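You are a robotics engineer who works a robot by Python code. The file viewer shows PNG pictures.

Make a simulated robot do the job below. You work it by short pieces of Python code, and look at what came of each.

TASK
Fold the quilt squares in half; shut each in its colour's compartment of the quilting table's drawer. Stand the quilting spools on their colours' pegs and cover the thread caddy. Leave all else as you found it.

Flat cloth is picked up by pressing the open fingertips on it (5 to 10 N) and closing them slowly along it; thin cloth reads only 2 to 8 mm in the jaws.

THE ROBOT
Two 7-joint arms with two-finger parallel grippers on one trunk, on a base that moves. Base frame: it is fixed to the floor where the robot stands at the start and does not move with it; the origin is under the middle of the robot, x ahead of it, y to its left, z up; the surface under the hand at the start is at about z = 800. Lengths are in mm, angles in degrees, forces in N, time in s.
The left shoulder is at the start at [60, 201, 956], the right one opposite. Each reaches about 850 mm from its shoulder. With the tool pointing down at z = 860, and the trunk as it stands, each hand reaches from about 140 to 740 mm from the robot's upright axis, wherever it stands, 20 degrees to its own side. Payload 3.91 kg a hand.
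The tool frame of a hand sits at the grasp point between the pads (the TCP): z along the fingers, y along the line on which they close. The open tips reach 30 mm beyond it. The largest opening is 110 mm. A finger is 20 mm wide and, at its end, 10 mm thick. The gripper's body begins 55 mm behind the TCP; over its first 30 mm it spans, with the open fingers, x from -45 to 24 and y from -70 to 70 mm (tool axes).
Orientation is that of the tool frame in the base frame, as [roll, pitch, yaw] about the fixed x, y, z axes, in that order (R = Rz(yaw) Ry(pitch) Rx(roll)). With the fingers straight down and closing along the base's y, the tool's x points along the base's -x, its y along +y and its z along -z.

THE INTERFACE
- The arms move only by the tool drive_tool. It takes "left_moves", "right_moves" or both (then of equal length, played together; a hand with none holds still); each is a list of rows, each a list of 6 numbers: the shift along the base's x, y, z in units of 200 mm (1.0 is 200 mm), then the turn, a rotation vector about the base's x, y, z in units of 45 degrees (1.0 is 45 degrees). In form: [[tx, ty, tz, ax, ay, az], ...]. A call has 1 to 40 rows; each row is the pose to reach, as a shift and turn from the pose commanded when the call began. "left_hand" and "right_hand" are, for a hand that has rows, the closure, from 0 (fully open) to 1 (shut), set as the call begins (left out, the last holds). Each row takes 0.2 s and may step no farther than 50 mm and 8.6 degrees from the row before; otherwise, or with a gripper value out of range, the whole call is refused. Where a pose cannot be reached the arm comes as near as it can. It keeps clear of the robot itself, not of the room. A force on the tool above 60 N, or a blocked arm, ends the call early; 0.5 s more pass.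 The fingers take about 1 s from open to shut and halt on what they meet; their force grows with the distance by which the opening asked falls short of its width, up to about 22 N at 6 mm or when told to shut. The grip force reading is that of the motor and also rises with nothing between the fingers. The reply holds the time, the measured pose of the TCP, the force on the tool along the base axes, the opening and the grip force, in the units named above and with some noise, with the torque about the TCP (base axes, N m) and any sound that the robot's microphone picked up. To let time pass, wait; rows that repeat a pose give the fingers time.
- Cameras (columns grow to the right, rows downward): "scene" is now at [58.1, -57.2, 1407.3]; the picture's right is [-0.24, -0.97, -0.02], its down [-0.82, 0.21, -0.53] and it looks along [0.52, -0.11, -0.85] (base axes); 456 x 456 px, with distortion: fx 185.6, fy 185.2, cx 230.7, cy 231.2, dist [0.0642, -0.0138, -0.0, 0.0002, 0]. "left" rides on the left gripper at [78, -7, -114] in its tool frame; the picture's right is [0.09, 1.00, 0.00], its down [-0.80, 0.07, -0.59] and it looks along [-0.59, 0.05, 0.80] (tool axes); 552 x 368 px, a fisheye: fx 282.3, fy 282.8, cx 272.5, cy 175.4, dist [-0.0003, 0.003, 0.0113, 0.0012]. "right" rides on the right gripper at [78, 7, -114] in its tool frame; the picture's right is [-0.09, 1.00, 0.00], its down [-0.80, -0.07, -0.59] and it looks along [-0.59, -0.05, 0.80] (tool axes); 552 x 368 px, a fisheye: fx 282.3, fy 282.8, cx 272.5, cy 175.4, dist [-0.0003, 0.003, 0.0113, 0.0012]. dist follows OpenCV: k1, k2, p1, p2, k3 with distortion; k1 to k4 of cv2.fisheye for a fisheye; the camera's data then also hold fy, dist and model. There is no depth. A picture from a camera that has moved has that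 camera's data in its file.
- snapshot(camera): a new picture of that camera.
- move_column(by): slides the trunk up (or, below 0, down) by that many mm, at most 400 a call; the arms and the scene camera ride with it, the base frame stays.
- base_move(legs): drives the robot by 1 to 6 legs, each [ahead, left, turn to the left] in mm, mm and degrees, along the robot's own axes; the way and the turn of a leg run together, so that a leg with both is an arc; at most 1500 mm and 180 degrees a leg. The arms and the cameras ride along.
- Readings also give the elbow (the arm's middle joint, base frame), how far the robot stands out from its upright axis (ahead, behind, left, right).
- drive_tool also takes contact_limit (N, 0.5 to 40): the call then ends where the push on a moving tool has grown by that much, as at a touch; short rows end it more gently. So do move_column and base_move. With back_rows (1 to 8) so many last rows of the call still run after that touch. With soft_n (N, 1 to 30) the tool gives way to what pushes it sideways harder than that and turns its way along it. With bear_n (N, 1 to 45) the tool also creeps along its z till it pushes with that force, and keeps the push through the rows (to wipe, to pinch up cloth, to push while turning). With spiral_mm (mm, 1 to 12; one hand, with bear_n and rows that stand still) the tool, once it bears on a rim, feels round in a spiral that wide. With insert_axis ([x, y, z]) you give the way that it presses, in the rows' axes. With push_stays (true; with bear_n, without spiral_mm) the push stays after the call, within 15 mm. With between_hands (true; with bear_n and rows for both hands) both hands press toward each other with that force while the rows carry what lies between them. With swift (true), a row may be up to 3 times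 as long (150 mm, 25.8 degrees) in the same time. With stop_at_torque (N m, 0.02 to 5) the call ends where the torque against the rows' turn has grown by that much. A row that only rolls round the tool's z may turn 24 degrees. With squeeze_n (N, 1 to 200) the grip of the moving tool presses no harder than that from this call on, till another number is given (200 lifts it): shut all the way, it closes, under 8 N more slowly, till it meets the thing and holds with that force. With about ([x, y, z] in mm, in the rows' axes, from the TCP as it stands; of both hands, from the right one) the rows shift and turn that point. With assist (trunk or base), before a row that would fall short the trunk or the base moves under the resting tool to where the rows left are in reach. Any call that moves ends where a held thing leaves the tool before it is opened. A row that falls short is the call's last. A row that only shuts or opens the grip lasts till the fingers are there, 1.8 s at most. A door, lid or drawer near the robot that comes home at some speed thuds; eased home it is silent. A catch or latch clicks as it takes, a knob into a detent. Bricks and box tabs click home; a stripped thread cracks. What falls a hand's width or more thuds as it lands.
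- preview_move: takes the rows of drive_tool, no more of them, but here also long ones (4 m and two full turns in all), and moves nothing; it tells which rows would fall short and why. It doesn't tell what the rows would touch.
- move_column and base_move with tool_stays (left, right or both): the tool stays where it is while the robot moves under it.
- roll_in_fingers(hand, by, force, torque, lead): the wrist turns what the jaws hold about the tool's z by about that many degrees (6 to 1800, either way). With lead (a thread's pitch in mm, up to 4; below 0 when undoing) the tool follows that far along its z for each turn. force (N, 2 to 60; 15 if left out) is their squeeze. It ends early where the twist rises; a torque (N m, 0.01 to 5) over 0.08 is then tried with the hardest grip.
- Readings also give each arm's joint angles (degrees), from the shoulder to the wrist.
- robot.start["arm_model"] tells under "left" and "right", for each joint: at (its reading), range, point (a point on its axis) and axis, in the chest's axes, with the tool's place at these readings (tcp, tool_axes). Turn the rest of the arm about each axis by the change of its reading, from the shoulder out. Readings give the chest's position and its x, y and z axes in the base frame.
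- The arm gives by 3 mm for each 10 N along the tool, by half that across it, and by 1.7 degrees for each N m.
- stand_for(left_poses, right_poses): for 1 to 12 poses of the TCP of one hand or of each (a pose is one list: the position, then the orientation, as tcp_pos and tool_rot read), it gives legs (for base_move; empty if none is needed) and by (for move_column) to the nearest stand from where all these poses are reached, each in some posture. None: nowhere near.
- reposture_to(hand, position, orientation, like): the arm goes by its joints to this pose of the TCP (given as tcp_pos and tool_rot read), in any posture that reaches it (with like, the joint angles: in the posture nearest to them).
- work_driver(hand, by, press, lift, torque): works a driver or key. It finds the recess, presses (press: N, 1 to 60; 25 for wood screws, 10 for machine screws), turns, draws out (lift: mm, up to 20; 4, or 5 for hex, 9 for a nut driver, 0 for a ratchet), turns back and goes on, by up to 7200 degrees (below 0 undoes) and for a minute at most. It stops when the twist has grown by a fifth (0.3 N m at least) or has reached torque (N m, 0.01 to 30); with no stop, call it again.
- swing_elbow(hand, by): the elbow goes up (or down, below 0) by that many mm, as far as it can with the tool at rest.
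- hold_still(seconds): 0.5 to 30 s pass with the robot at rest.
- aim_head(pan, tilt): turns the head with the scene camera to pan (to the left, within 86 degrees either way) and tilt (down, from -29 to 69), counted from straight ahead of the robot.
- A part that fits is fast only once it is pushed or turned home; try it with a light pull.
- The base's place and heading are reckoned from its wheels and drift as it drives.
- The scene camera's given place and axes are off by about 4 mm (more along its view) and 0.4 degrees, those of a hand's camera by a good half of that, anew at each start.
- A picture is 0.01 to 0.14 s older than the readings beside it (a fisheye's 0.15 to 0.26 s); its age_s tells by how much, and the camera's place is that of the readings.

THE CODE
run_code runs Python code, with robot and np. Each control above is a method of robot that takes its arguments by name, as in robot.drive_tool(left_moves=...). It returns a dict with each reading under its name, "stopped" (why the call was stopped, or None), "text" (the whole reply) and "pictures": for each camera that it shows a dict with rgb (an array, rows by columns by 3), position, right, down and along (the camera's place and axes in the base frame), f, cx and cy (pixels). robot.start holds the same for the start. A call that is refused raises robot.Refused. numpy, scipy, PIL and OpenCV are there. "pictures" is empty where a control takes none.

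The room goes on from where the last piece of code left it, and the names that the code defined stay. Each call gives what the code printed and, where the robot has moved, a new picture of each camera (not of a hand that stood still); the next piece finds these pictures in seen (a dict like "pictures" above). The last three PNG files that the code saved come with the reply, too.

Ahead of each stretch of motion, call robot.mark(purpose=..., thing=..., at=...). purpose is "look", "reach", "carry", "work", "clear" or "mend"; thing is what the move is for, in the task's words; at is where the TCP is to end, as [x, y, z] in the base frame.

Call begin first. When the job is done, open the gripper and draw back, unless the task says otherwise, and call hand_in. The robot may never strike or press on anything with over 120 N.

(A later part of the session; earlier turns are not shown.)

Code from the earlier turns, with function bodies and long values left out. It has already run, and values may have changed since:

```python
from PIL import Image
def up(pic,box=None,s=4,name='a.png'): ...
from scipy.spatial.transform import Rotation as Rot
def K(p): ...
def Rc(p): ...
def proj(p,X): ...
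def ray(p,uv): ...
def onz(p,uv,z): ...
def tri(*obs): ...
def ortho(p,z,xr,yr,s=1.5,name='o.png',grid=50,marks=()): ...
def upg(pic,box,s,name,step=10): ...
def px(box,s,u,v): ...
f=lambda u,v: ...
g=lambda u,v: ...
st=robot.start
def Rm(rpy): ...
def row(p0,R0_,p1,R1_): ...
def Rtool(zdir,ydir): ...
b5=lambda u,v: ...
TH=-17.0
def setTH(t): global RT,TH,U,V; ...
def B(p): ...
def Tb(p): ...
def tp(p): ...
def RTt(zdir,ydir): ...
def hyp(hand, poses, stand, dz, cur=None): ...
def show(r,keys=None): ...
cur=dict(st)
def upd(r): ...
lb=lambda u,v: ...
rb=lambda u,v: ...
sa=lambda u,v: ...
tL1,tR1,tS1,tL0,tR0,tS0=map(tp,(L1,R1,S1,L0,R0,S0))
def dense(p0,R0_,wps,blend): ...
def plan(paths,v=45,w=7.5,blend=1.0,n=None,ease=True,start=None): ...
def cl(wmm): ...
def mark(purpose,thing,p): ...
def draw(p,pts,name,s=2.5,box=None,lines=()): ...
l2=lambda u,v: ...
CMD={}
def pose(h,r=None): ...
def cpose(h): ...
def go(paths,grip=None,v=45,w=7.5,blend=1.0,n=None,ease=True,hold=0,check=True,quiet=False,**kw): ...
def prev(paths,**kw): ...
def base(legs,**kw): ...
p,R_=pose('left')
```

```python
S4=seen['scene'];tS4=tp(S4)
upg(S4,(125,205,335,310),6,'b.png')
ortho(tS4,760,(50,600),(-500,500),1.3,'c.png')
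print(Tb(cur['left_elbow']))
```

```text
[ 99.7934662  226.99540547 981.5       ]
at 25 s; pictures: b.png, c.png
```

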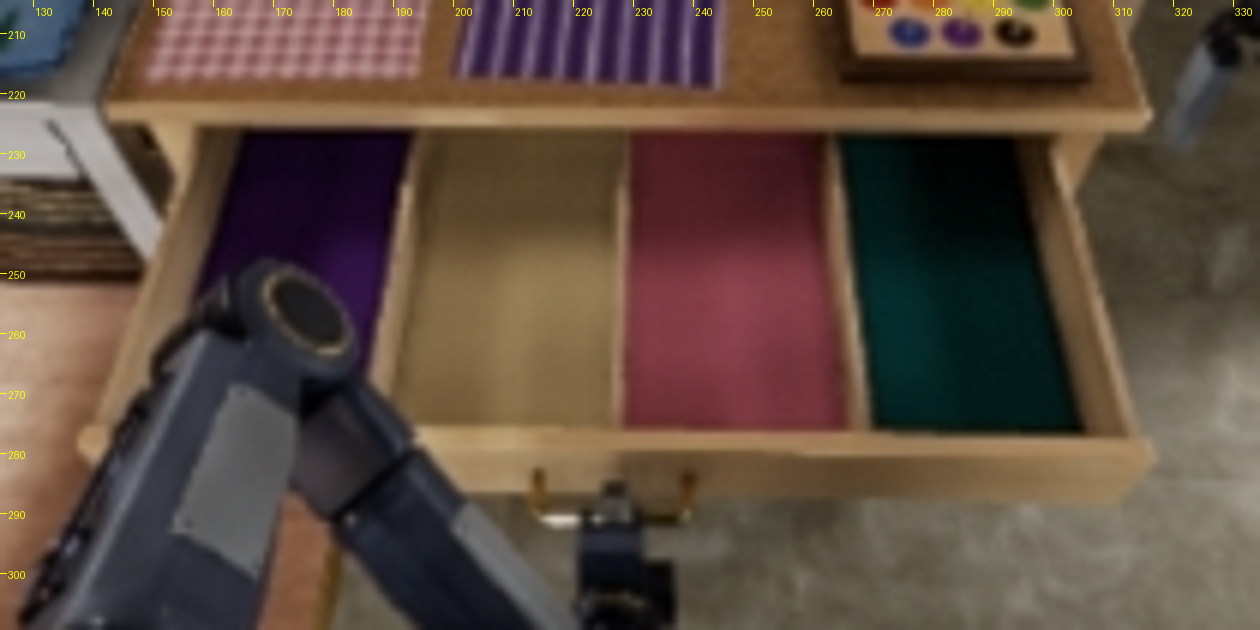

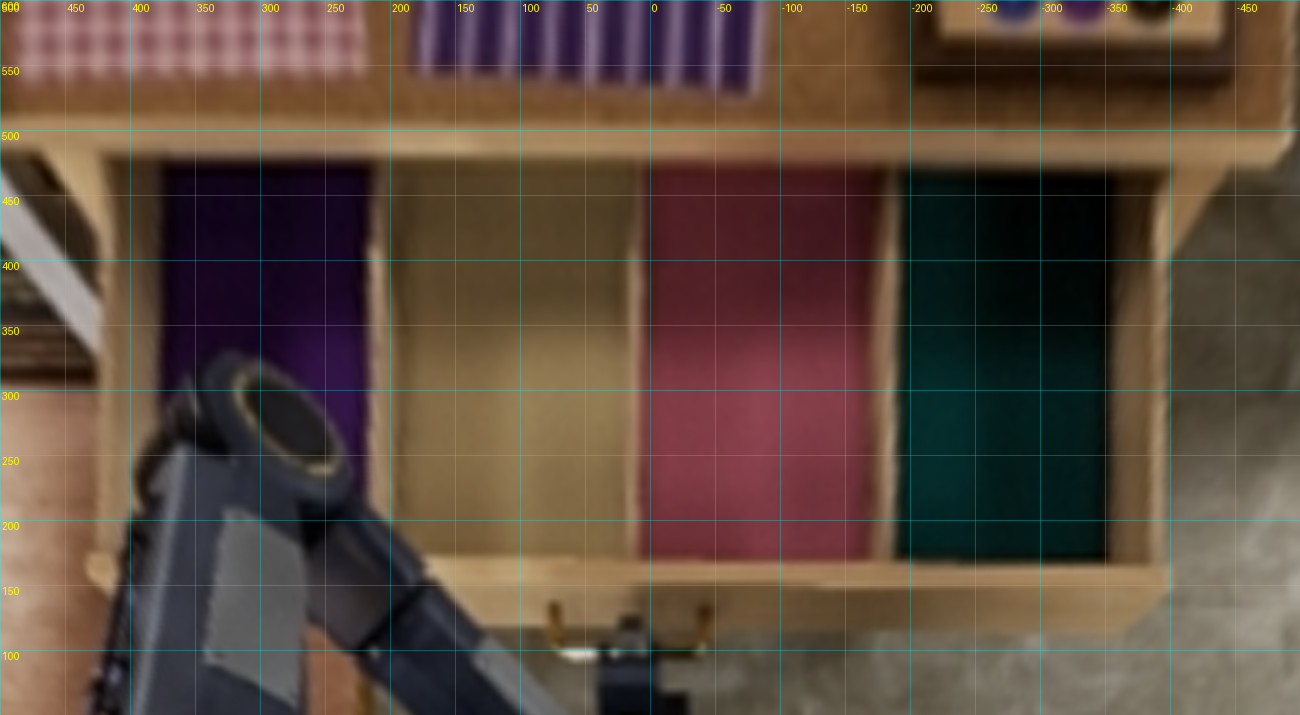

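```python
p,R_=pose('left')
mark('work','drawer',p-[35,0,0])
r=base([[-35,0,0]],contact_limit=18)
```

```text
left: uvz [ 68.4  16.4 728. ] rpy [122.5  -0.2  90.4] F [ 1.1  5.4 -0.6] w 12.1 g 22.0 q [13.5, 113.0, 20.2, 109.6, 1.7, -102.6, -133.7]
right: uvz [ 195.9 -385.6 1080.9] rpy [ 179.9    0.3 -179.7] F [-0.7  0.3 -0.7] w 110.0 g 0.0 q [11.2, 25.9, -7.4, 82.9, -17.2, 65.7, -11.4]
base uv [-296.     2.5] hd 0.4 trunk [-570.0, 20.0] t 26.7
stopped: None
stops so far: 1, the hardest at 73 N
at 27 s; pictures: scene, right, left
```

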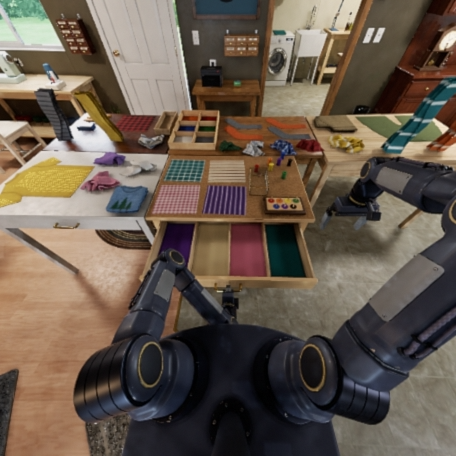

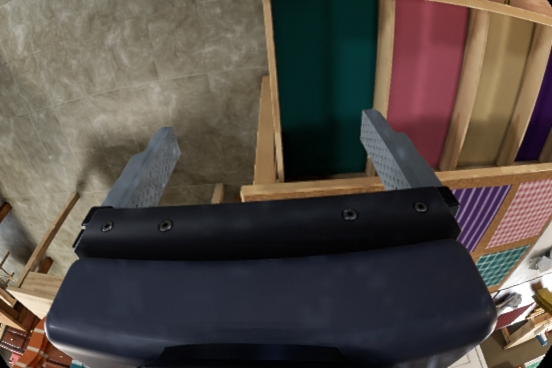

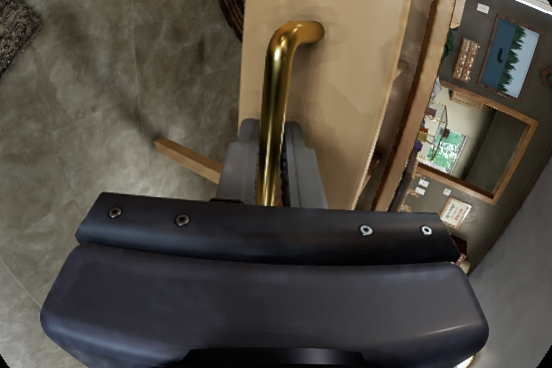

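```python
def Dn(yaw=0,pitch=0,lean=0):
    # pointing down, camera toward the robot; pitch>0: tips point ahead; lean>0: hand's top leans to +v
    return Rot.from_euler('z',yaw,degrees=True)*Rot.from_euler('x',-lean,degrees=True)*Rot.from_euler('y',-pitch,degrees=True)*Rm([180,0,180])
def Hd(a):
    a=np.radians(a);return Rtool([np.cos(a),0,-np.sin(a)],[np.sin(a),0,np.cos(a)])
def bpos():
    b=cur['robot x, y, heading'];q=Tb([b[0],b[1],0]);return np.array([q[0],q[1],b[2]-TH])
p,R_=pose('left');barN=p+R_.apply([0,0,10]);print(barN)
def zt(R_): return R_.apply([0,0,1])
bu=bpos()
pathL=[(barN-zt(Hd(45))*22,Hd(45)),(barN-zt(Hd(58))*55,Hd(58)),(np.array([90,30,850]),Hd(80)),(np.array([bu[0]+460,bu[1],960]),Dn())]
print(prev({'left':pathL}))
pr,Rr=pose('right')
pathR=[(pr,Rr),(pr,Rr),(pr*0.7+0.3*np.array([bu[0]+640,bu[1],960]),Rr),(np.array([bu[0]+640,bu[1],960]),Dn())]
print(prev({'left':pathL,'right':pathR}))
print(len(plan({'left':pathL,'right':pathR})['left_moves']))
```

```text
[ 76.82337019  16.49001737 722.62703665]
left hand would fall short: row 2, 3, 4, 5, 6, 7, 8, 9, 10, 11, 12, 13, 14, 15, 16, 17, 18, 19, 20 (row 2: the arm would meet the robot's body; short by 12.0 mm and 9.0 degrees; another posture of the arm reaches the last pose; with assist the robot looks for a place from which the rows are in reach)
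left hand would fall short: row 2, 3, 4, 5, 6, 7, 8, 9, 10, 11, 12, 13, 14, 15, 16, 17, 18, 19, 20 (row 2: the arm would meet the robot's body; short by 12.0 mm and 9.0 degrees; another posture of the arm reaches the last pose; with assist the robot looks for a place from which the rows are in reach)
20
at 27 s; pictures: scene
```

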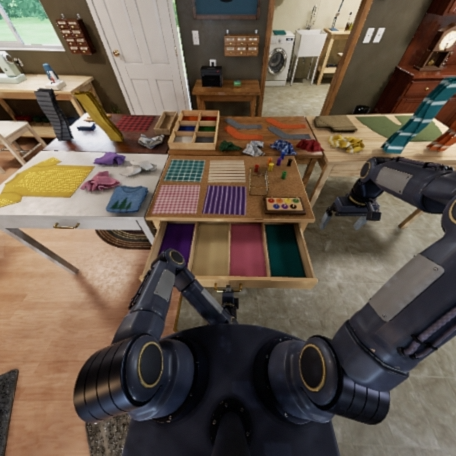

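```python
def ry(R_,deg): return R_*Rot.from_euler('y',deg,degrees=True)
for sh in (0,30,50,70,90):
    o=np.array([sh,0,0])
    pth=[(p+o,R_),(barN-zt(Hd(45))*22+o,Hd(45)),(barN-zt(Hd(58))*55+o,Hd(58)),(np.array([90,30,850])+o,Hd(80)),(np.array([bu[0]+460,bu[1],960]),Dn())]
    print(sh,prev({'left':pth})[:160])
for ang in (20,35,-20):
    A=ry(Hd(33),ang);Bq=ry(Hd(50),ang);C=ry(Hd(65),ang)
    print(ang,zt(A).round(2))
    pth=[(barN-zt(A)*14,A),(barN-zt(Bq)*30,Bq),(barN-zt(C)*60,C),(np.array([95,50,850]),Hd(80)),(np.array([bu[0]+460,bu[1],960]),Dn())]
    print(ang,prev({'left':pth})[:200])
```

```text
0 left hand would fall short: row 2, 3, 4, 5, 6, 7, 8, 9, 10, 11, 12, 13, 14, 15, 16, 17, 18, 19, 20 (row 2: the arm would meet the robot's body; short by 12.0 mm
30 every row is in reach
50 left hand would fall short: row 8, 9 (row 8: joint 7 at its end (1 is at the shoulder); short by 6.0 mm and 2.0 degrees; another posture of the arm reaches the 
70 left hand would fall short: row 8, 9, 10 (row 8: joint 7 at its end (1 is at the shoulder); short by 6.0 mm and 2.0 degrees; another posture of the arm reaches 
90 left hand would fall short: row 9, 10, 11 (row 9: joint 7 at its end (1 is at the shoulder); short by 19.0 mm and 6.0 degrees; another posture of the arm reache
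20 [ 0.79  0.34 -0.51]
20 left hand would fall short: row 5, 6, 7, 8, 9, 10, 11, 12, 13, 14, 15, 16, 17, 18, 19, 20 (row 5: the arm would meet the robot's body; short by 7.0 mm and 7.0 degrees; another posture of the arm reach
35 [ 0.69  0.57 -0.45]
35 every row is in reach
-20 [ 0.79 -0.34 -0.51]
-20 left hand would fall short: row 5, 6, 7, 8, 9, 10, 11, 12, 13, 14, 15, 16, 17, 18, 19, 20, 21, 22, 23, 24 (row 5: the arm would meet the robot's body; short by 5.0 mm and 5.0 degrees; another posture
at 27 s; pictures: scene
```

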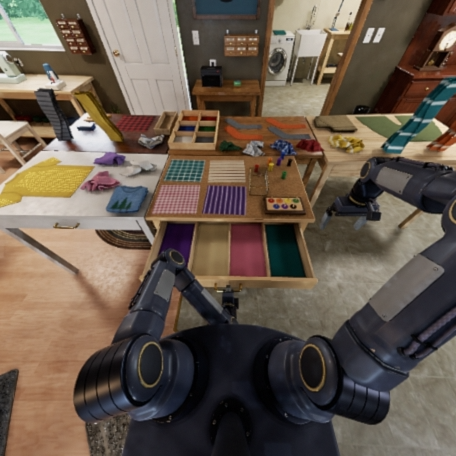

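```python
AM=robot.start['arm_model']
def fk(h,q,r=None):
    r=r or cur;m=AM[h];Rw=np.eye(3);t=np.zeros(3);pts=[]
    for i in range(7):
        a=np.array(m['axis'][i]);a/=np.linalg.norm(a);pt=np.array(m['point'][i])
        pts.append(Rw@pt+t)
        Ri=Rot.from_rotvec(a*np.radians(q[i]-m['at'][i])).as_matrix()
        t=Rw@(pt-Ri@pt)+t;Rw=Rw@Ri
    tcp=Rw@np.array(m['tcp'])+t;ax=Rw@np.array(m['tool_axes']).T
    C=np.array(r['chest axes']).T;c=np.array(r['chest position'])
    W=lambda x:Tb(C@x+c)
    return W(tcp),RT.inv()*Rot.from_matrix(C@ax),np.array([W(x) for x in pts])
q0=np.array(cur['left_joint angles']);pp,RR,pts=fk('left',q0);print(pp.round(1),RR.as_euler('xyz',degrees=True).round(1),pose('left')[0],pts.round(0))
from scipy.optimize import least_squares
def ik(h,p,R_,q0,r=None,wq=0.02):
    rg=np.array(AM[h]['range'])
    def fn(q):
        a,b,_=fk(h,q,r);return np.r_[a-p,np.degrees((b*R_.inv()).as_rotvec())*3,wq*(q-q0)]
    s=least_squares(fn,np.clip(q0,rg[:,0]+.1,rg[:,1]-.1),bounds=(rg[:,0],rg[:,1]));return s.x,np.abs(s.fun[:6]).max()
qn=np.array([-22,37,-3,99,-21,52,34.])
q1,e=ik('left',np.array([bu[0]+460,bu[1],960]),Dn(),qn);print(q1.round(0),e)
for t in np.linspace(0,1,13):
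    a,b,pts=fk('left',q0+(q1-q0)*t);print(round(t,2),'tip',(a+zt(b)*30).round(0),'cam',(a+b.apply([78,0,-114])).round(0),'wrist',pts[5].round(0),'elb',pts[3].round(0))
```

```text
[ 61.8  33.7 729.6] [121.8   1.5  90.5] [ 68.3897922   16.41238322 728.        ] [[-243.  171.  980.]
 [-245.  230. 1130.]
 [-153.  236. 1086.]
 [  59.  251.  983.]
 [   4.  182.  937.]
 [-113.   35.  838.]
 [ -53.   35.  801.]]
[-31.  55.  -3.  88. -21.  50.  44.] 0.00278618638679876
0.0 tip [ 87.  33. 714.] cam [-36. 112. 788.] wrist [-113.   35.  838.] elb [ 59. 251. 983.]
0.08 tip [110.   2. 710.] cam [ -7. 101. 767.] wrist [-84.  41. 837.] elb [  73.  244. 1015.]
0.17 tip [127. -28. 710.] cam [ 18.  86. 754.] wrist [-54.  46. 841.] elb [  83.  235. 1048.]
0.25 tip [139. -54. 714.] cam [ 38.  70. 750.] wrist [-22.  49. 851.] elb [  90.  226. 1081.]
0.33 tip [146. -74. 720.] cam [ 54.  56. 755.] wrist [  9.  49. 866.] elb [  93.  217. 1116.]
0.42 tip [151. -87. 729.] cam [ 64.  46. 770.] wrist [ 40.  47. 887.] elb [  92.  207. 1150.]
0.5 tip [154. -93. 742.] cam [ 72.  39. 794.] wrist [ 69.  43. 913.] elb [  87.  197. 1184.]
0.58 tip [156. -91. 758.] cam [ 77.  35. 827.] wrist [ 95.  38. 945.] elb [  79.  188. 1218.]
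0.67 tip [159. -82. 780.] cam [ 81.  32. 868.] wrist [118.  31. 981.] elb [  67.  181. 1250.]
0.75 tip [162. -68. 807.] cam [ 84.  28. 915.] wrist [ 137.   24. 1022.] elb [  52.  175. 1282.]
0.83 tip [164. -48. 841.] cam [ 86.  22. 967.] wrist [ 151.   16. 1067.] elb [  34.  171. 1311.]
0.92 tip [166. -24. 882.] cam [  86.   13. 1021.] wrist [ 160.    9. 1115.] elb [  14.  169. 1339.]
1.0 tip [164.   2. 930.] cam [  86.    2. 1074.] wrist [ 164.    3. 1165.] elb [  -9.  170. 1364.]
at 27 s; pictures: none, as the robot has not moved
```

```python
A=ry(Hd(33),35);Bq=ry(Hd(50),35);C=ry(Hd(65),35)
pth=[(barN-zt(A)*16,A),(barN-zt(Bq)*34,Bq),(barN-zt(C)*70,C),(np.array([130,10,900]),ry(Hd(72),25))]
q=q0.copy()
for w_ in pth:
    q,e=ik('left',w_[0],w_[1],q);print(q.round(0),round(e,1))
for t in np.linspace(0,1,7):
    a,b,pts=fk('left',q+(q1-q)*t);print(round(t,2),'tip',(a+zt(b)*30).round(0),'cam',(a+b.apply([78,0,-114])).round(0),'wrist',pts[5].round(0),'elb',pts[3].round(0))
print(prev({'left':pth}))
```

```text
[ -14.  118.   30.   82.   50. -113. -128.] 0.0
[ -12.  113.   37.   86.   58. -109. -141.] 0.0
[ -11.  110.   46.   85.   67. -108. -154.] 0.0
[  -2.   87.   54.   94.   78. -103. -172.] 0.0
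0.0 tip [138.  23. 874.] cam [  88.   33. 1030.] wrist [  73.  -77. 1077.] elb [  92.  225. 1153.]
0.17 tip [222. -57. 883.] cam [102.   1. 978.] wrist [  78.  -75. 1068.] elb [  87.  211. 1192.]
0.33 tip [ 261. -141.  922.] cam [128. -50. 954.] wrist [  91.  -67. 1067.] elb [  76.  198. 1230.]
0.5 tip [ 242. -201.  949.] cam [126. -86. 961.] wrist [ 108.  -55. 1076.] elb [  61.  187. 1267.]
0.67 tip [ 196. -203.  941.] cam [101. -77. 985.] wrist [ 128.  -39. 1096.] elb [  41.  178. 1302.]
0.83 tip [ 164. -130.  918.] cam [  84.  -36. 1025.] wrist [ 147.  -20. 1126.] elb [  18.  172. 1335.]
1.0 tip [164.   2. 930.] cam [  86.    2. 1074.] wrist [ 164.    3. 1165.] elb [  -9.  170. 1364.]
every row is in reach
at 27 s; pictures: scene
```

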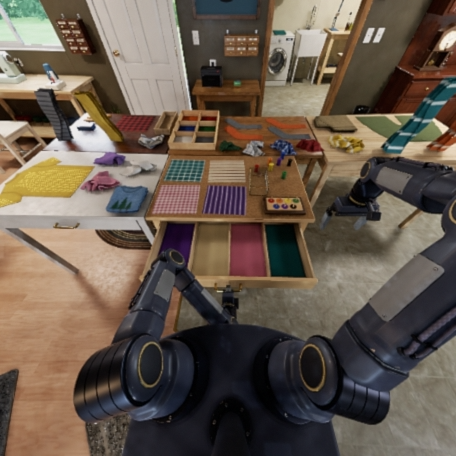

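```python
def grip(hs,wmm=None,c=None,**kw):
    if isinstance(hs,str): hs=[hs]
    a={}
    for h in hs: a[h+'_moves']=[[0]*6];a[h+'_hand']=float(cl(wmm) if c is None else c)
    r=upd(robot.drive_tool(**a,**kw))
    if r['stopped']:
        for h in hs: CMD.pop(h,None)
    show(r);return r
mark('clear','drawer handle',[115,10,870])
r=grip('left',32)
pth=[(barN-zt(A)*16,A),(barN-zt(Bq)*34,Bq),(barN-zt(C)*70,C),(np.array([115,10,870]),ry(Hd(68),30))]
if r['stopped'] is None: r=go({'left':pth},v=35,w=6)
```

```text
left: uvz [ 69.1  16.6 727.5] rpy [122.6  -0.2  90.4] F [-0.3 -0.1  0.1] w 31.9 g 0.2 q [13.4, 112.9, 20.2, 109.5, 1.9, -102.4, -133.7]
right: uvz [ 195.7 -386.1 1081. ] rpy [ 179.9    0.4 -179.8] F [-0.3  0.3 -0.5] w 110.0 g 0.0 q [11.2, 25.8, -7.4, 83.0, -17.2, 65.7, -11.4]
base uv [-295.7    2.3] hd 0.4 trunk [-570.0, 20.0] t 28.9
stopped: None
left_mean force: [0.43, 0.45, -0.03]
right_mean force: [-0.08, -0.18, 0.01]
left joints allow a turn about the tool's z of: [60.0, -320.0]
stops so far: 1, the hardest at 73 N
left: uvz [118.4   9.3 870.9] rpy [154.7 -28.  102.4] F [0.2 0.2 0.5] w 31.9 g 0.0 q [-10.0, 81.8, 38.4, 99.2, 83.8, -92.2, -160.1]
right: uvz [ 196.1 -385.8 1080.8] rpy [ 179.9    0.3 -179.6] F [-0.4  0.2  0.4] w 110.0 g 0.1 q [11.2, 25.8, -7.4, 83.1, -17.2, 65.6, -11.4]
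base uv [-295.7    2.3] hd 0.4 trunk [-570.0, 20.0] t 32.7
stopped: None
left joints allow a turn about the tool's z of: [10.0, -340.0]
stops so far: 1, the hardest at 73 N
at 33 s; pictures: scene, left
```

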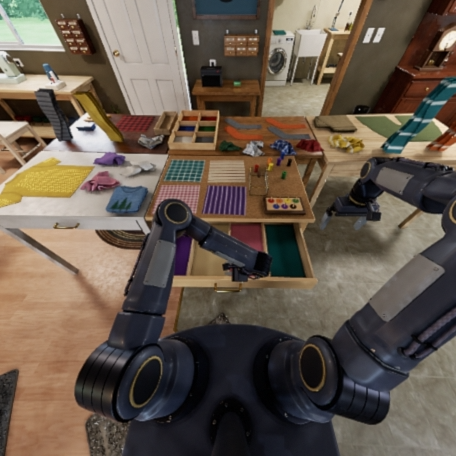

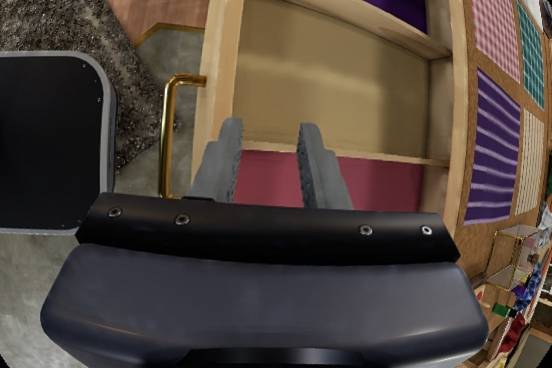

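```python
L5=seen['left'];tL5=tp(L5);S5=seen['scene'];tS5=tp(S5)
rr=robot.snapshot(camera='right');R5=rr['pictures']['right'];tR5=tp(R5)
upg(L5,(140,0,552,240),3.2,'a.png',20)
upg(R5,(230,0,552,220),4,'b.png',20)
```

```text
at 33 s; pictures: a.png, b.png
```

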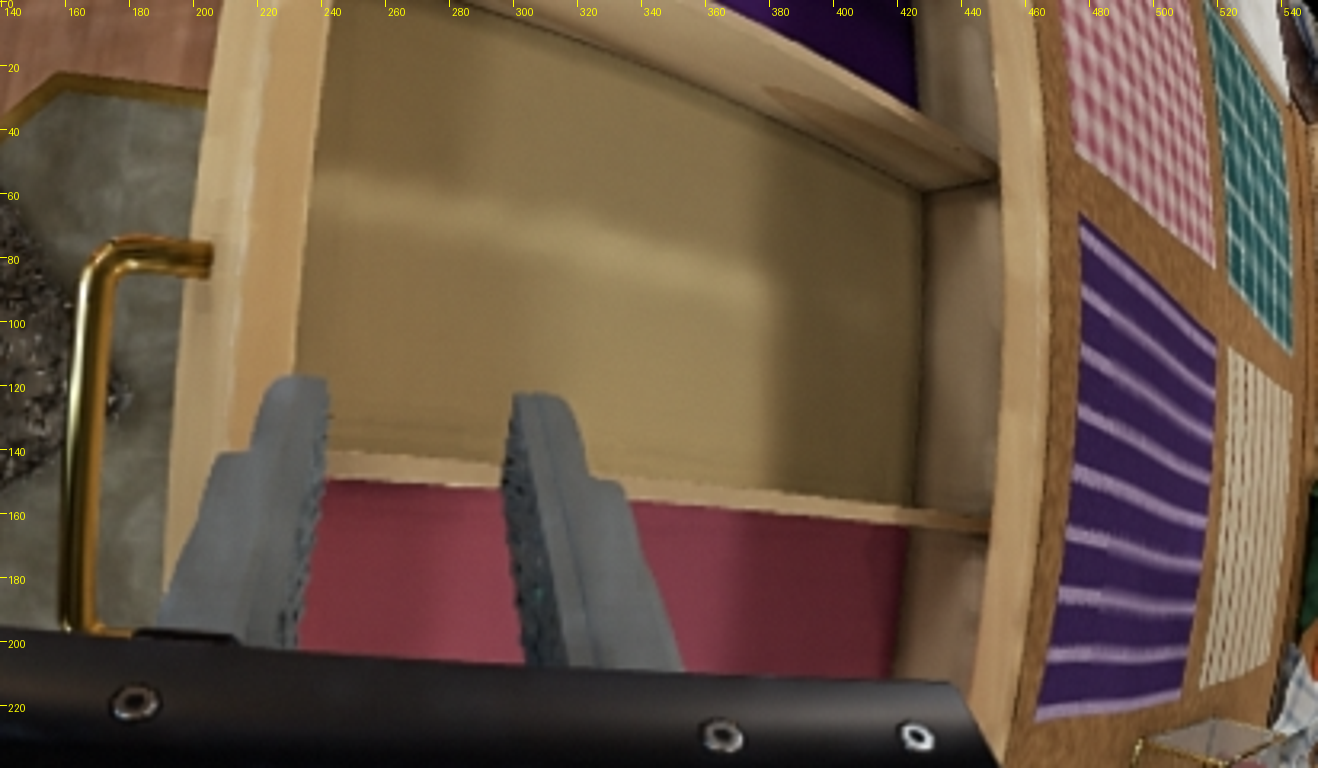

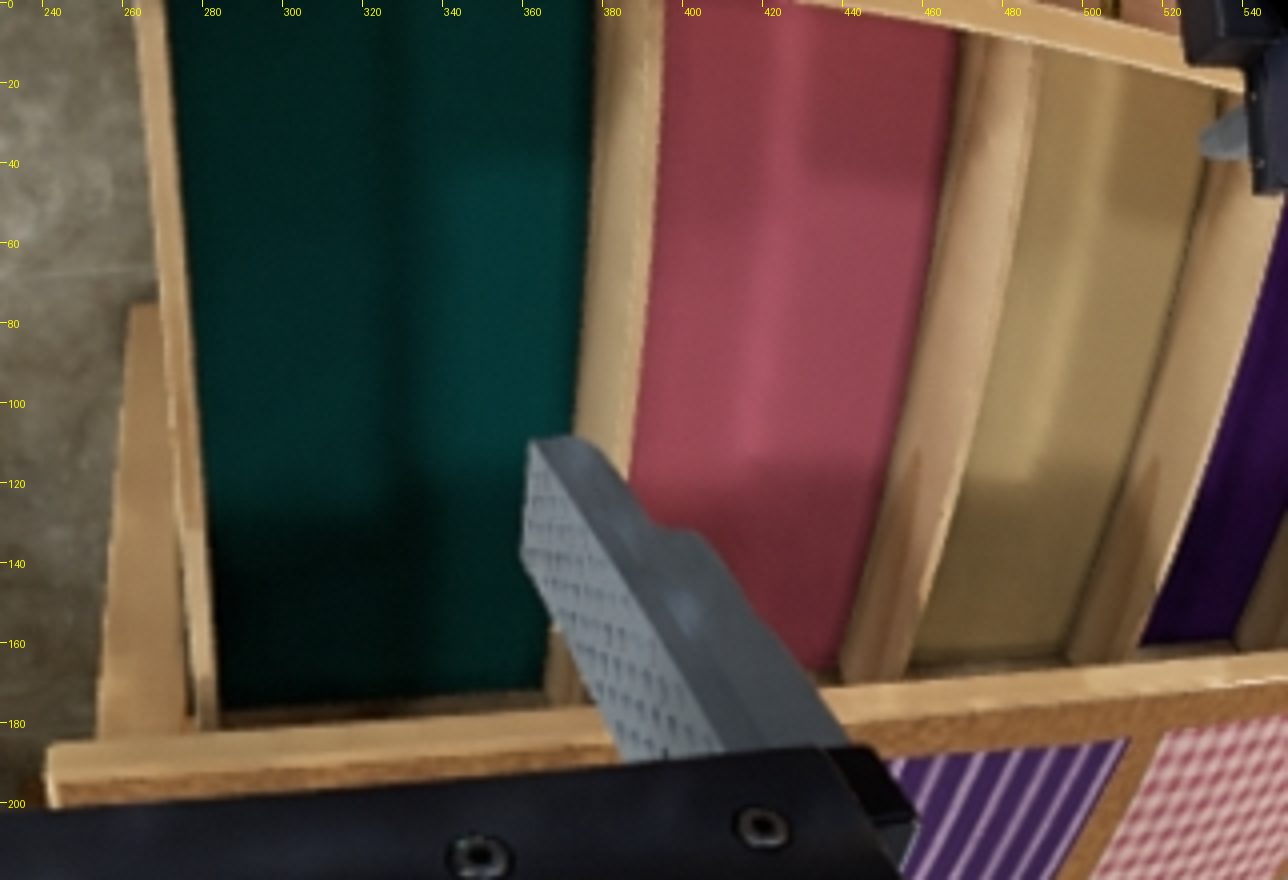

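```python
l5=lambda u,v:px((140,0),3.2,u,v); r5=lambda u,v:px((230,0),4,u,v)
print('floor corner beige back left',tri((tL5,l5(924,194)),(tR5,r5(1068,654))))
print('purple nl',tri((tL5,l5(1079,211)),(tR5,r5(1131,738))))
print('pink nr',tri((tL5,l5(1075,154)),(tR5,r5(1164,732))))
# dividers: intersect planes through the same edge seen from two cameras
def edge(p,a,b,q,c,d,us=(200,450)):
    n1=np.cross(*ray(p,[a,b]));n2=np.cross(*ray(q,[c,d]));out=[]
    for u in us:
        out.append(np.linalg.solve(np.array([n1,n2,[1,0,0]]),[n1@p['position'],n2@q['position'],u]).round(1))
    return out
print('div2 top left edge',edge(tL5,l5(330,452),l5(900,507),tR5,r5(1036,50),r5(912,650)))
print('div1 top left edge',edge(tL5,l5(757,0),l5(916,109),tR5,r5(1283,200),r5(1140,643)))
print('div1 foot right',edge(tL5,l5(470,0),l5(924,194),tR5,r5(1216,95),r5(1068,654)))
print('front top inner',onz(tL5,[l5(329,0),l5(296,370)],762).round(0))
print('table edge',onz(tL5,[l5(1037,0),l5(1049,330),l5(1003,760)],800).round(0),onz(tR5,[r5(62,782),r5(600,735),r5(1280,680)],800).round(0))
print('teal floor',onz(tR5,[r5(596,0),r5(574,420),r5(544,690)],686).round(0),'wall',onz(tR5,[r5(167,0),r5(219,720)],755).round(0))
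print('pink floor',onz(tR5,[r5(958,35),r5(838,665)],686).round(0))
print('purple',onz(tL5,[l5(1079,211),l5(1035,724),l5(1182,698),l5(1217,338)],800).round(0))
```

```text
floor corner beige back left (array([509.6, 209.6, 686.2]), [array([-0.5,  0.2]), array([0.3, 0.3])])
purple nl (array([497.2, 180. , 793.5]), [array([-1.6,  0.9]), array([0.9, 0.9])])
pink nr (array([494.7, 210.2, 794.3]), [array([-1.5,  0.9]), array([0.9, 0.8])])
div2 top left edge [array([200. ,  22.1, 726.1]), array([450. ,  21.9, 729.6])]
div1 top left edge [array([200. , 325.4, 653.5]), array([450. , 239.2, 719.7])]
div1 foot right [array([200. , 231.8, 659.2]), array([450. , 217.6, 676.6])]
front top inner [[125. 154. 762.]
 [126.  43. 762.]]
table edge [[460. 284. 800.]
 [453. 110. 800.]
 [454. -88. 800.]] [[ 454. -459.  800.]
 [ 449. -206.  800.]
 [ 455.  299.  800.]]
teal floor [[ 131. -195.  686.]
 [ 339. -196.  686.]
 [ 507. -196.  686.]] wall [[ 128. -383.  755.]
 [ 459. -385.  755.]]
pink floor [[127.   3. 686.]
 [504.   3. 686.]]
purple [[490. 179. 800.]
 [483. -74. 800.]
 [739. -84. 800.]
 [740. 167. 800.]]
at 33 s; pictures: none, as the robot has not moved
```

```python
def repost(h,p,R_,like):
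    r=upd(robot.reposture_to(hand=h,position=B(p).tolist(),orientation=(RT*R_).as_euler('xyz',degrees=True).tolist(),like=[float(x) for x in like]));CMD.pop(h,None);show(r);return r
bu=bpos();print(bu)
mark('reach','purple quilt square',[527,47,950])
r=repost('left',[bu[0]+457,bu[1],950],Dn(),q1)
print(prev({'right':[(np.array([bu[0]+640,bu[1]-150,1000]),Dn()),(np.array([bu[0]+640,bu[1],950]),Dn())]}))
```

```text
[-295.6777047     2.25054348    0.4       ]
left: uvz [162.4   2.8 950.5] rpy [-1.799e+02 -1.000e-01  1.799e+02] F [ 0.1 -0.4 -0.4] w 31.9 g 0.0 q [-30.7, 52.2, -6.1, 94.5, -18.8, 44.1, 41.0]
right: uvz [ 196.1 -385.7 1080.8] rpy [ 179.9    0.3 -179.6] F [ 0.5 -0.6  0.6] w 110.0 g 0.0 q [11.2, 25.8, -7.4, 83.1, -17.2, 65.6, -11.4]
base uv [-295.7    2.3] hd 0.4 trunk [-570.0, 20.0] t 37.2
stopped: None
stops so far: 1, the hardest at 73 N
every row is in reach
at 37 s; pictures: scene, left
```

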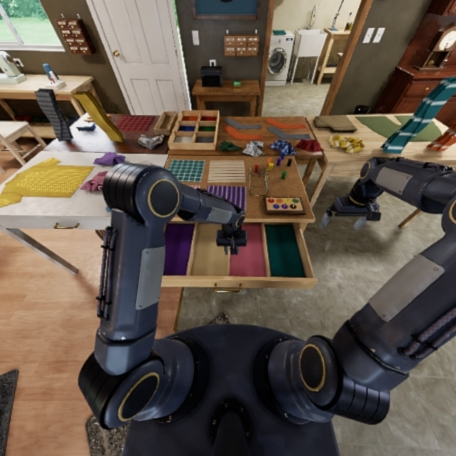

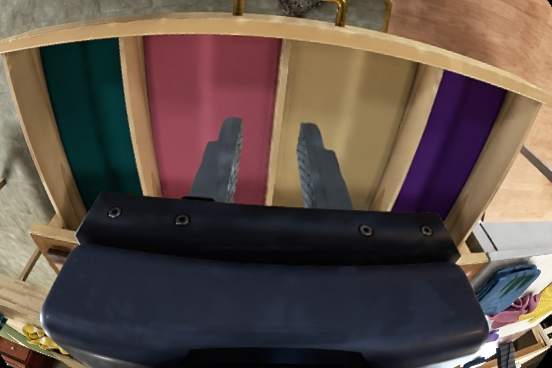

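```python
def two(c,d=180,R_=None,RR=None):
    c=np.array(c,float);R_=R_ or Dn();return (c-[d/2,0,0],R_),(c+[d/2,0,0],RR or R_)
def pp2(cs):
    a=[two(*c) for c in cs];return {'left':[x[0] for x in a],'right':[x[1] for x in a]}
pl_=cpose('left');hovR=[(np.array([bu[0]+640,bu[1]-150,1000]),Dn()),(np.array([bu[0]+640,bu[1],950]),Dn())]
for nm,cs in (('pinch',[([bu[0]+547,bu[1],830],180)]),('place',[([bu[0]+445,bu[1]+100,830],180),([bu[0]+445,bu[1]-60,725],180,Dn(lean=-25))]),('place2',[([bu[0]+445,bu[1]-100,830],180),([bu[0]+445,bu[1]+60,725],180,Dn(lean=25))])):
    d=pp2(cs);print(nm,prev({'left':[pl_,pl_]+d['left'],'right':hovR+d['right']})[:400])
mark('reach','purple quilt square',[707,47,950])
r=go({'left':[pl_,pl_],'right':hovR},grip={'left':cl(54),'right':cl(54)})
```

```text
pinch every row is in reach
place every row is in reach
place2 every row is in reach
left: uvz [162.3   2.9 950.3] rpy [-1.799e+02 -1.000e-01  1.799e+02] F [ 0.1 -0.5 -0.5] w 53.8 g 0.0 q [-30.8, 52.3, -6.2, 94.4, -18.7, 44.1, 41.1]
right: uvz [342.4   2.8 951. ] rpy [ 1.798e+02 -1.000e-01 -1.799e+02] F [ 0.4 -0.1  0.4] w 53.9 g 0.1 q [-20.2, 74.7, -4.2, 41.9, -15.7, 70.6, 25.2]
base uv [-295.7    2.3] hd 0.4 trunk [-570.0, 20.0] t 40.6
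stopped: None
left joints allow a turn about the tool's z of: [240.0, -180.0]
right joints allow a turn about the tool's z of: [150.0, -210.0]
stops so far: 1, the hardest at 73 N
at 41 s; pictures: scene, right, left
```

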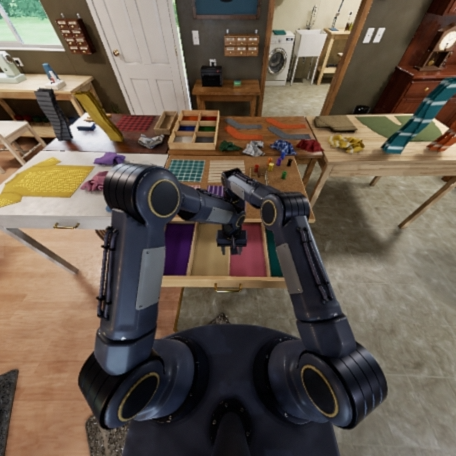

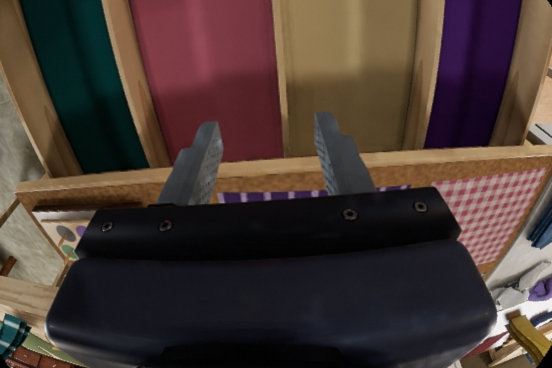

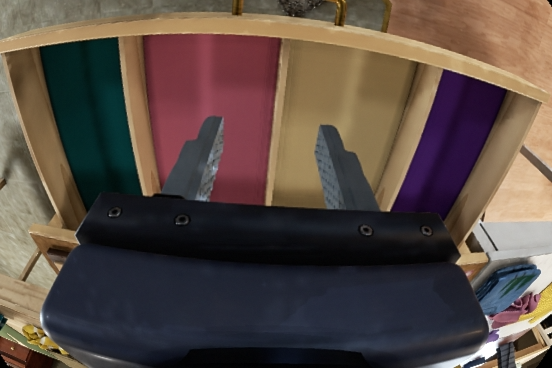

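```python
def goto(u,v,hd=0.0,**kw):
    b=bpos();d=np.array([u-b[0],v-b[1],0]);dt=hd-b[2]
    if abs(dt)<0.6: dt=0
    q=Rot.from_euler('z',-(b[2]+dt/2),degrees=True).apply(d)
    return base([[float(q[0]),float(q[1]),float(dt)]],**kw)
r=goto(70,45)
```

```text
left: uvz [528.6  49.  948.4] rpy [ 179.9   -0.2 -179.5] F [ 0.7  0.1 -0.5] w 53.8 g 0.1 q [-36.2, 46.0, -7.6, 103.5, -20.0, 41.0, 46.1]
right: uvz [710.   53.  950.1] rpy [-180.    -0.4 -179.7] F [0.1 0.6 0. ] w 53.9 g 0.1 q [-23.7, 64.6, -5.1, 58.2, -16.6, 63.8, 29.3]
base uv [75.3 47.8] hd 1.0 trunk [-571.0, 19.0] t 43.4
stopped: None
stops so far: 1, the hardest at 73 N
at 43 s; pictures: scene, right, left
```

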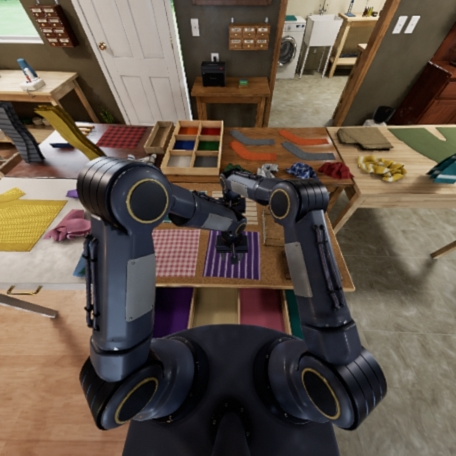

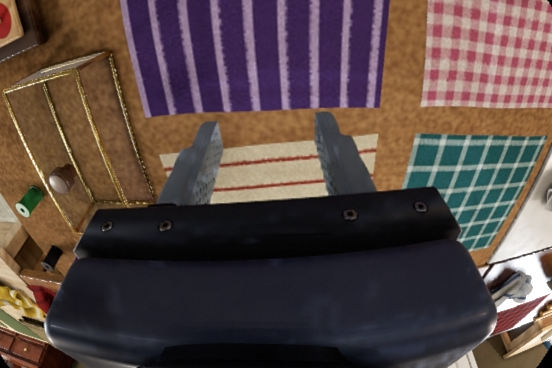

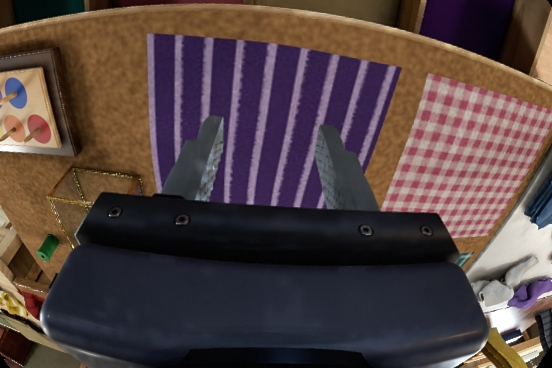

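```python
L6,R6=tp(seen['left']),tp(seen['right'])
ZT=799
def dual(Lp,Rp,z,ur,vr,name,s=2,marks=(),grid=50):
    ortho(Lp,z,ur,vr,s,'t1.png',grid,marks);ortho(Rp,z,ur,vr,s,'t2.png',grid,marks)
    a,b=Image.open('t1.png'),Image.open('t2.png');I=Image.new('RGB',(a.width*2+6,a.height));I.paste(a,(0,0));I.paste(b,(a.width+6,0));I.save(name)
    import os;os.remove('t1.png');os.remove('t2.png')
cn=onz(L6,[(147.5,33),(402,66.5)],ZT);cf=onz(R6,[(144,117),(380,107.5)],ZT)
print(cn.round(1),cf.round(1))
print('pink fr',tri((L6,(383,213)),(R6,(419,107))),'pink fl',)
dual(L6,R6,ZT,(440,820),(-140,220),'a.png',1.9,marks=list(cn)+list(cf))
```

```text
[[488.4 -72.6 799. ]
 [497.9 177.8 799. ]] [[737.1 -92.2 799. ]
 [747.9 163.  799. ]]
pink fr (array([796.6, 285.4, 684. ]), [array([-4.2, -0.8]), array([5.2, 0.1])]) pink fl
at 43 s; pictures: a.png
```

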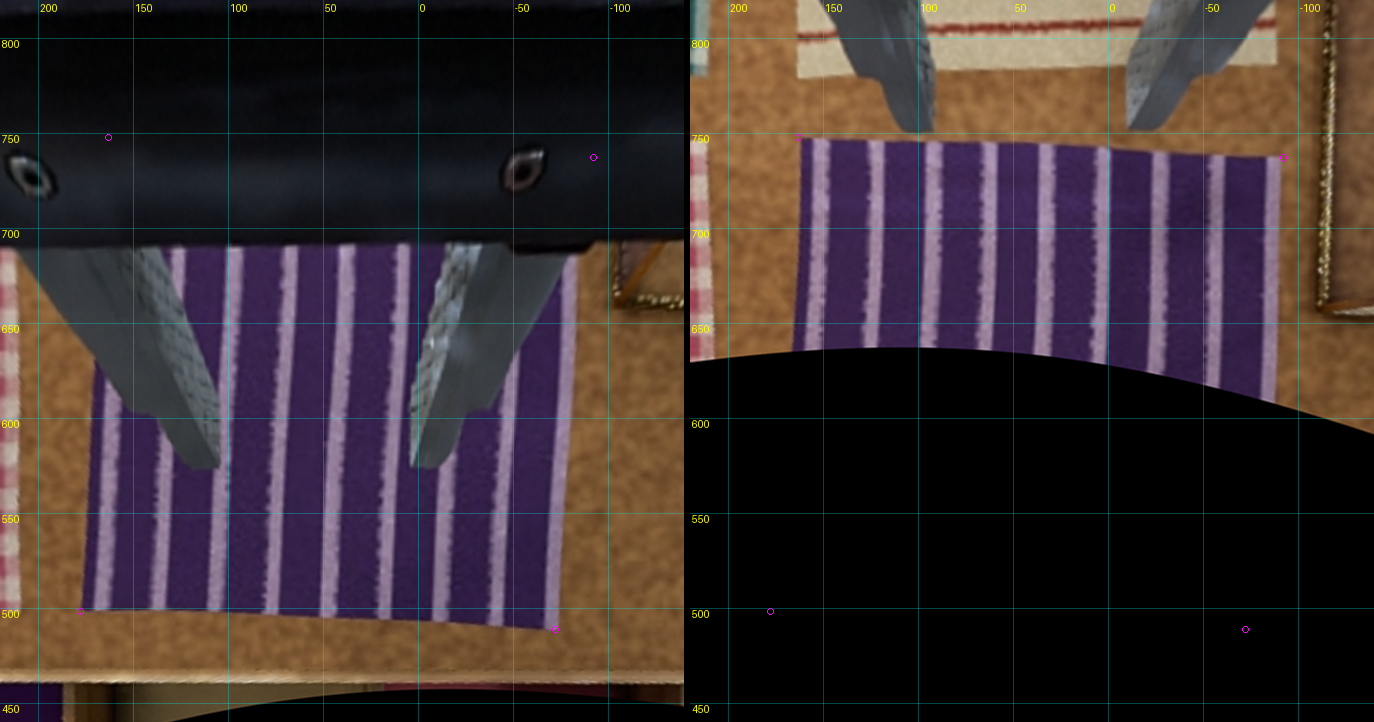

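```python
for h,pic,nm in (('left',L6,'a.png'),('right',R6,'b.png')):
    p,R_=pose(h);w_=cur[h+'_width']/2
    pts=[p+R_.apply([x,y,z]) for x in (10,-10) for y in (-w_,w_) for z in (0,15,30)]
    draw(pic,pts,nm,6,(170,95,380,215))
```

```text
at 43 s; pictures: a.png, b.png
```

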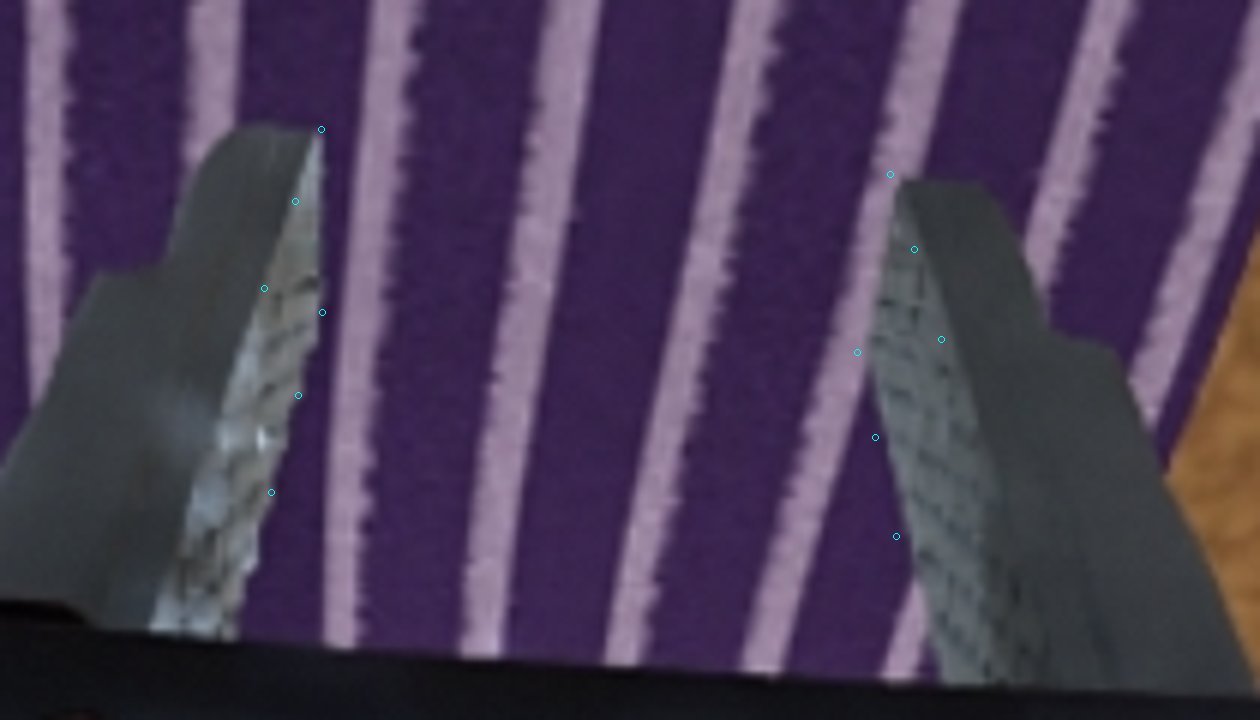

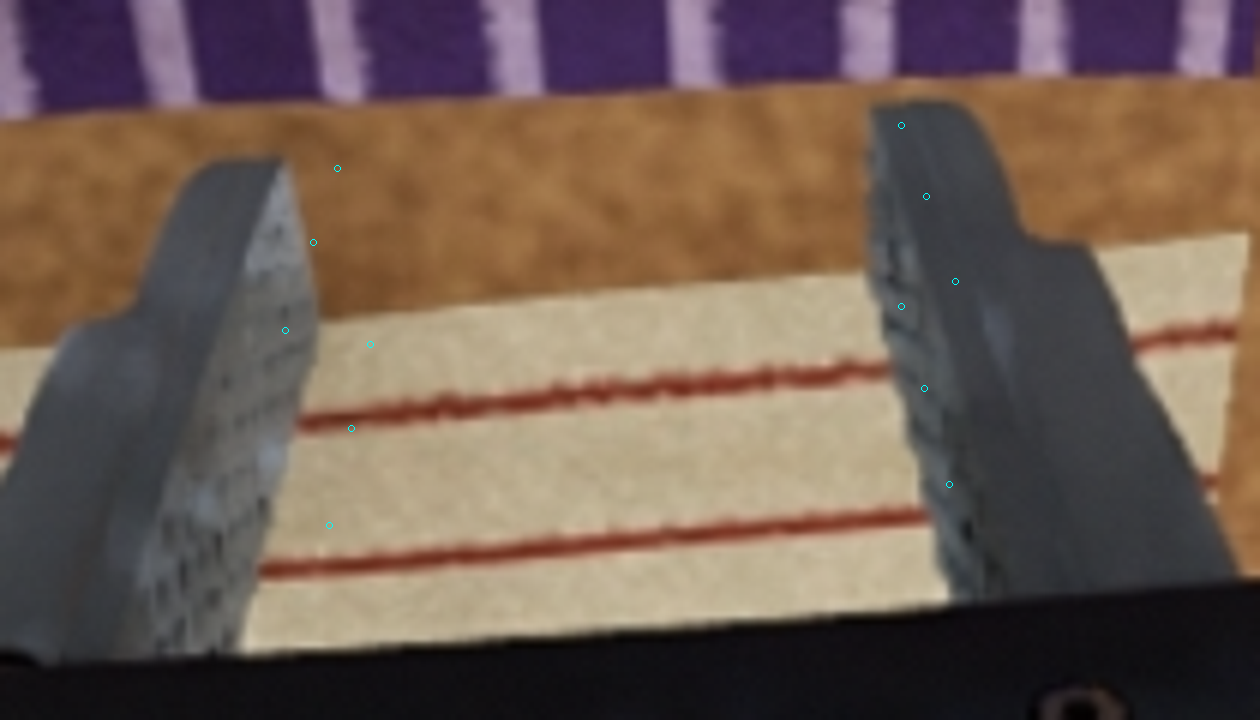

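```python
CAL={'left':np.zeros(6),'right':np.zeros(6),'scene':np.zeros(6)}
def corr(p,x):
    q=dict(p);R_=Rc(p);q['position']=np.asarray(p['position'])+R_.T@x[:3]
    Rn=Rot.from_rotvec(np.radians(x[3:])).as_matrix().T@R_
    q['right'],q['down'],q['along']=Rn;return q
k6=lambda u,v:px((170,95),6,u,v)
OBS={'right':[(R6,pose('right'),53.9,[k6(285,158),k6(318,335),k6(872,105),k6(870,288)]),(tR0,pose('right',st),110.0,[f(432,318),f(452,382),f(908,274),f(904,345)])],
     'left':[(L6,pose('left'),53.8,[k6(320,130),k6(322,315),k6(900,180),k6(870,358)]),(tL0,pose('left',st),110.2,[f(438,287),f(444,360),f(917,324),f(896,380)])]}
for h in OBS:
    def fn(x):
        o=[]
        for pic,(p,R_),w_,uv in OBS[h]:
            hw=w_/2+x[6]
            X=[p+R_.apply(a) for a in ([10,-hw,30],[-10,-hw,30],[10,hw,30],[-10,hw,30])]
            o+=list((proj(corr(pic,x[:6]),X)-np.array(uv)).ravel())
        return np.r_[o,x[:3]/2.5,x[3:6]/0.28,x[6]/1]
    s_=least_squares(fn,np.zeros(7));CAL[h]=s_.x[:6];print(h,s_.x.round(2),s_.fun[:16].round(1))
def cam(h,pics=None):
    pic=(pics or seen)[h];return corr(tp(pic),CAL[h])
def snap(h): return cam(h,robot.snapshot(camera=h)['pictures'])
L6c,R6c=corr(L6,CAL['left']),corr(R6,CAL['right'])
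cn=onz(L6c,[(147.5,33),(402,66.5)],ZT);cf=onz(R6c,[(144,117),(380,107.5)],ZT)
print(cn.round(1),cf.round(1),cn.mean(0),cf.mean(0))
dual(L6c,R6c,ZT,(440,820),(-140,220),'a.png',1.9,marks=list(cn)+list(cf))
```

```text
right [ 3.55  3.38 -1.44 -0.1  -0.05  0.18  1.44] [ 1.  -3.4  1.4 -3.7  0.9 -2.7  1.6 -3.  -1.3  2.1 -0.8  4.3 -1.2  2.8
 -1.7  4.2]
left [-0.05  0.66 -1.69 -0.1   0.29  0.35  0.99] [-2.6 -0.9 -2.6 -1.6 -2.  -2.2 -2.4 -2.5  2.8  0.7  3.1  1.2  2.   0.
  2.4  5.6]
[[488.1 -71.  799. ]
 [498.5 181.2 799. ]] [[740.5 -90.7 799. ]
 [752.3 167.7 799. ]] [493.3110554   55.11295395 799.        ] [746.42162607  38.5055614  799.        ]
at 43 s; pictures: a.png
```

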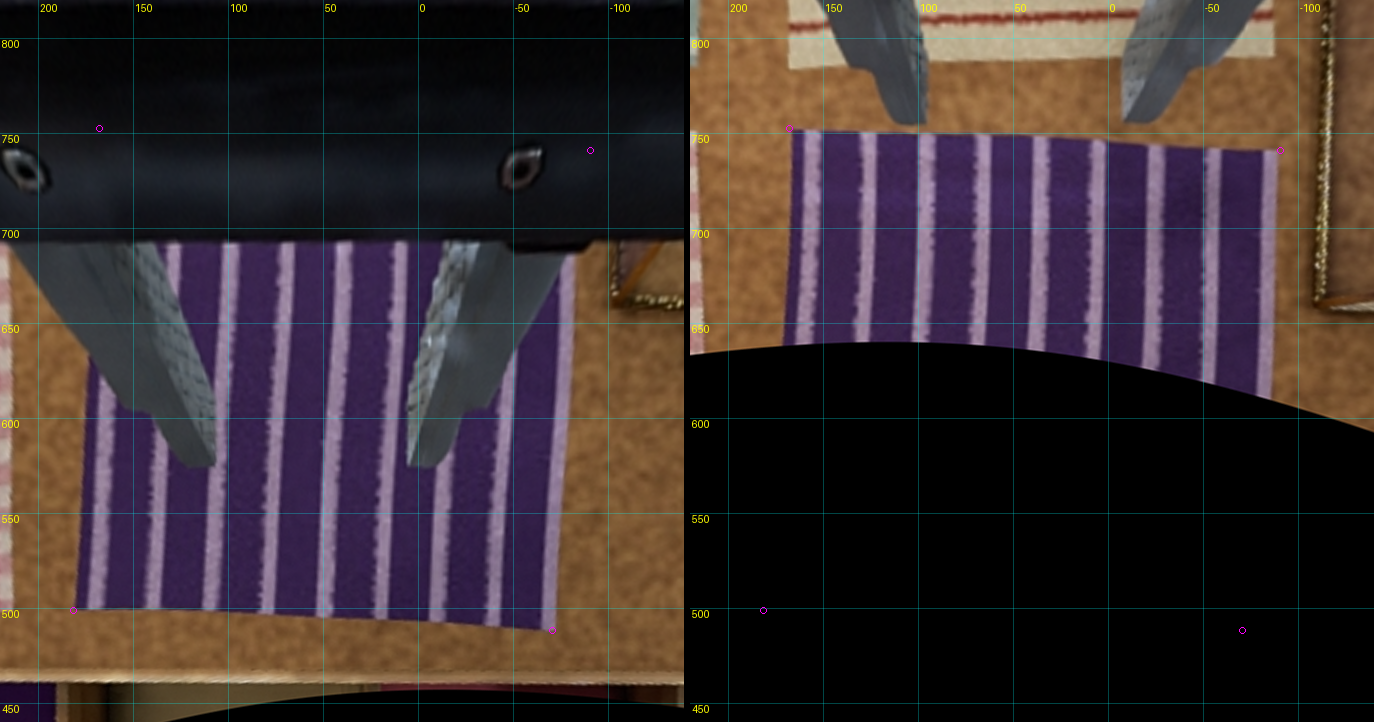

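```python
for h in ('left','right'):
    for pic,(p,R_),w_,uv in OBS[h]:
        print(h,R_.inv().apply(pic['position']-p).round(2),R_.inv().apply(pic['along']).round(4),R_.inv().apply(pic['right']).round(4))
    for i in range(3):
        rr=robot.snapshot(camera=h);pic=tp(rr['pictures'][h]);print('   ',pic['position'].round(2),pic['along'].round(4))
print(rr.keys())
```

```text
left [  77.17   -4.71 -114.14] [-0.5914  0.0503  0.8048] [0.0869 0.9962 0.0015]
left [  77.7    -7.71 -112.78] [-0.5928  0.0498  0.8038] [0.0865 0.9962 0.0021]
    [ 451.85   43.41 1062.8 ] [ 0.5881  0.0568 -0.8068]
    [ 451.85   43.41 1062.8 ] [ 0.5881  0.0568 -0.8068]
    [ 451.85   43.41 1062.8 ] [ 0.5881  0.0568 -0.8068]
right [  77.48    6.02 -115.86] [-0.5918 -0.0519  0.8044] [-0.0854  0.9965  0.0015]
right [  79.29    7.48 -112.94] [-0.5906 -0.0528  0.8054] [-9.030e-02  9.959e-01 -9.000e-04]
    [ 633.33   58.63 1066.5 ] [ 0.5864 -0.0488 -0.8085]
    [ 633.33   58.63 1066.5 ] [ 0.5864 -0.0488 -0.8085]
    [ 633.33   58.63 1066.5 ] [ 0.5864 -0.0488 -0.8085]
dict_keys(['stopped', 'text', 'taken', 'pictures'])
at 43 s; pictures: none, as the robot has not moved
```

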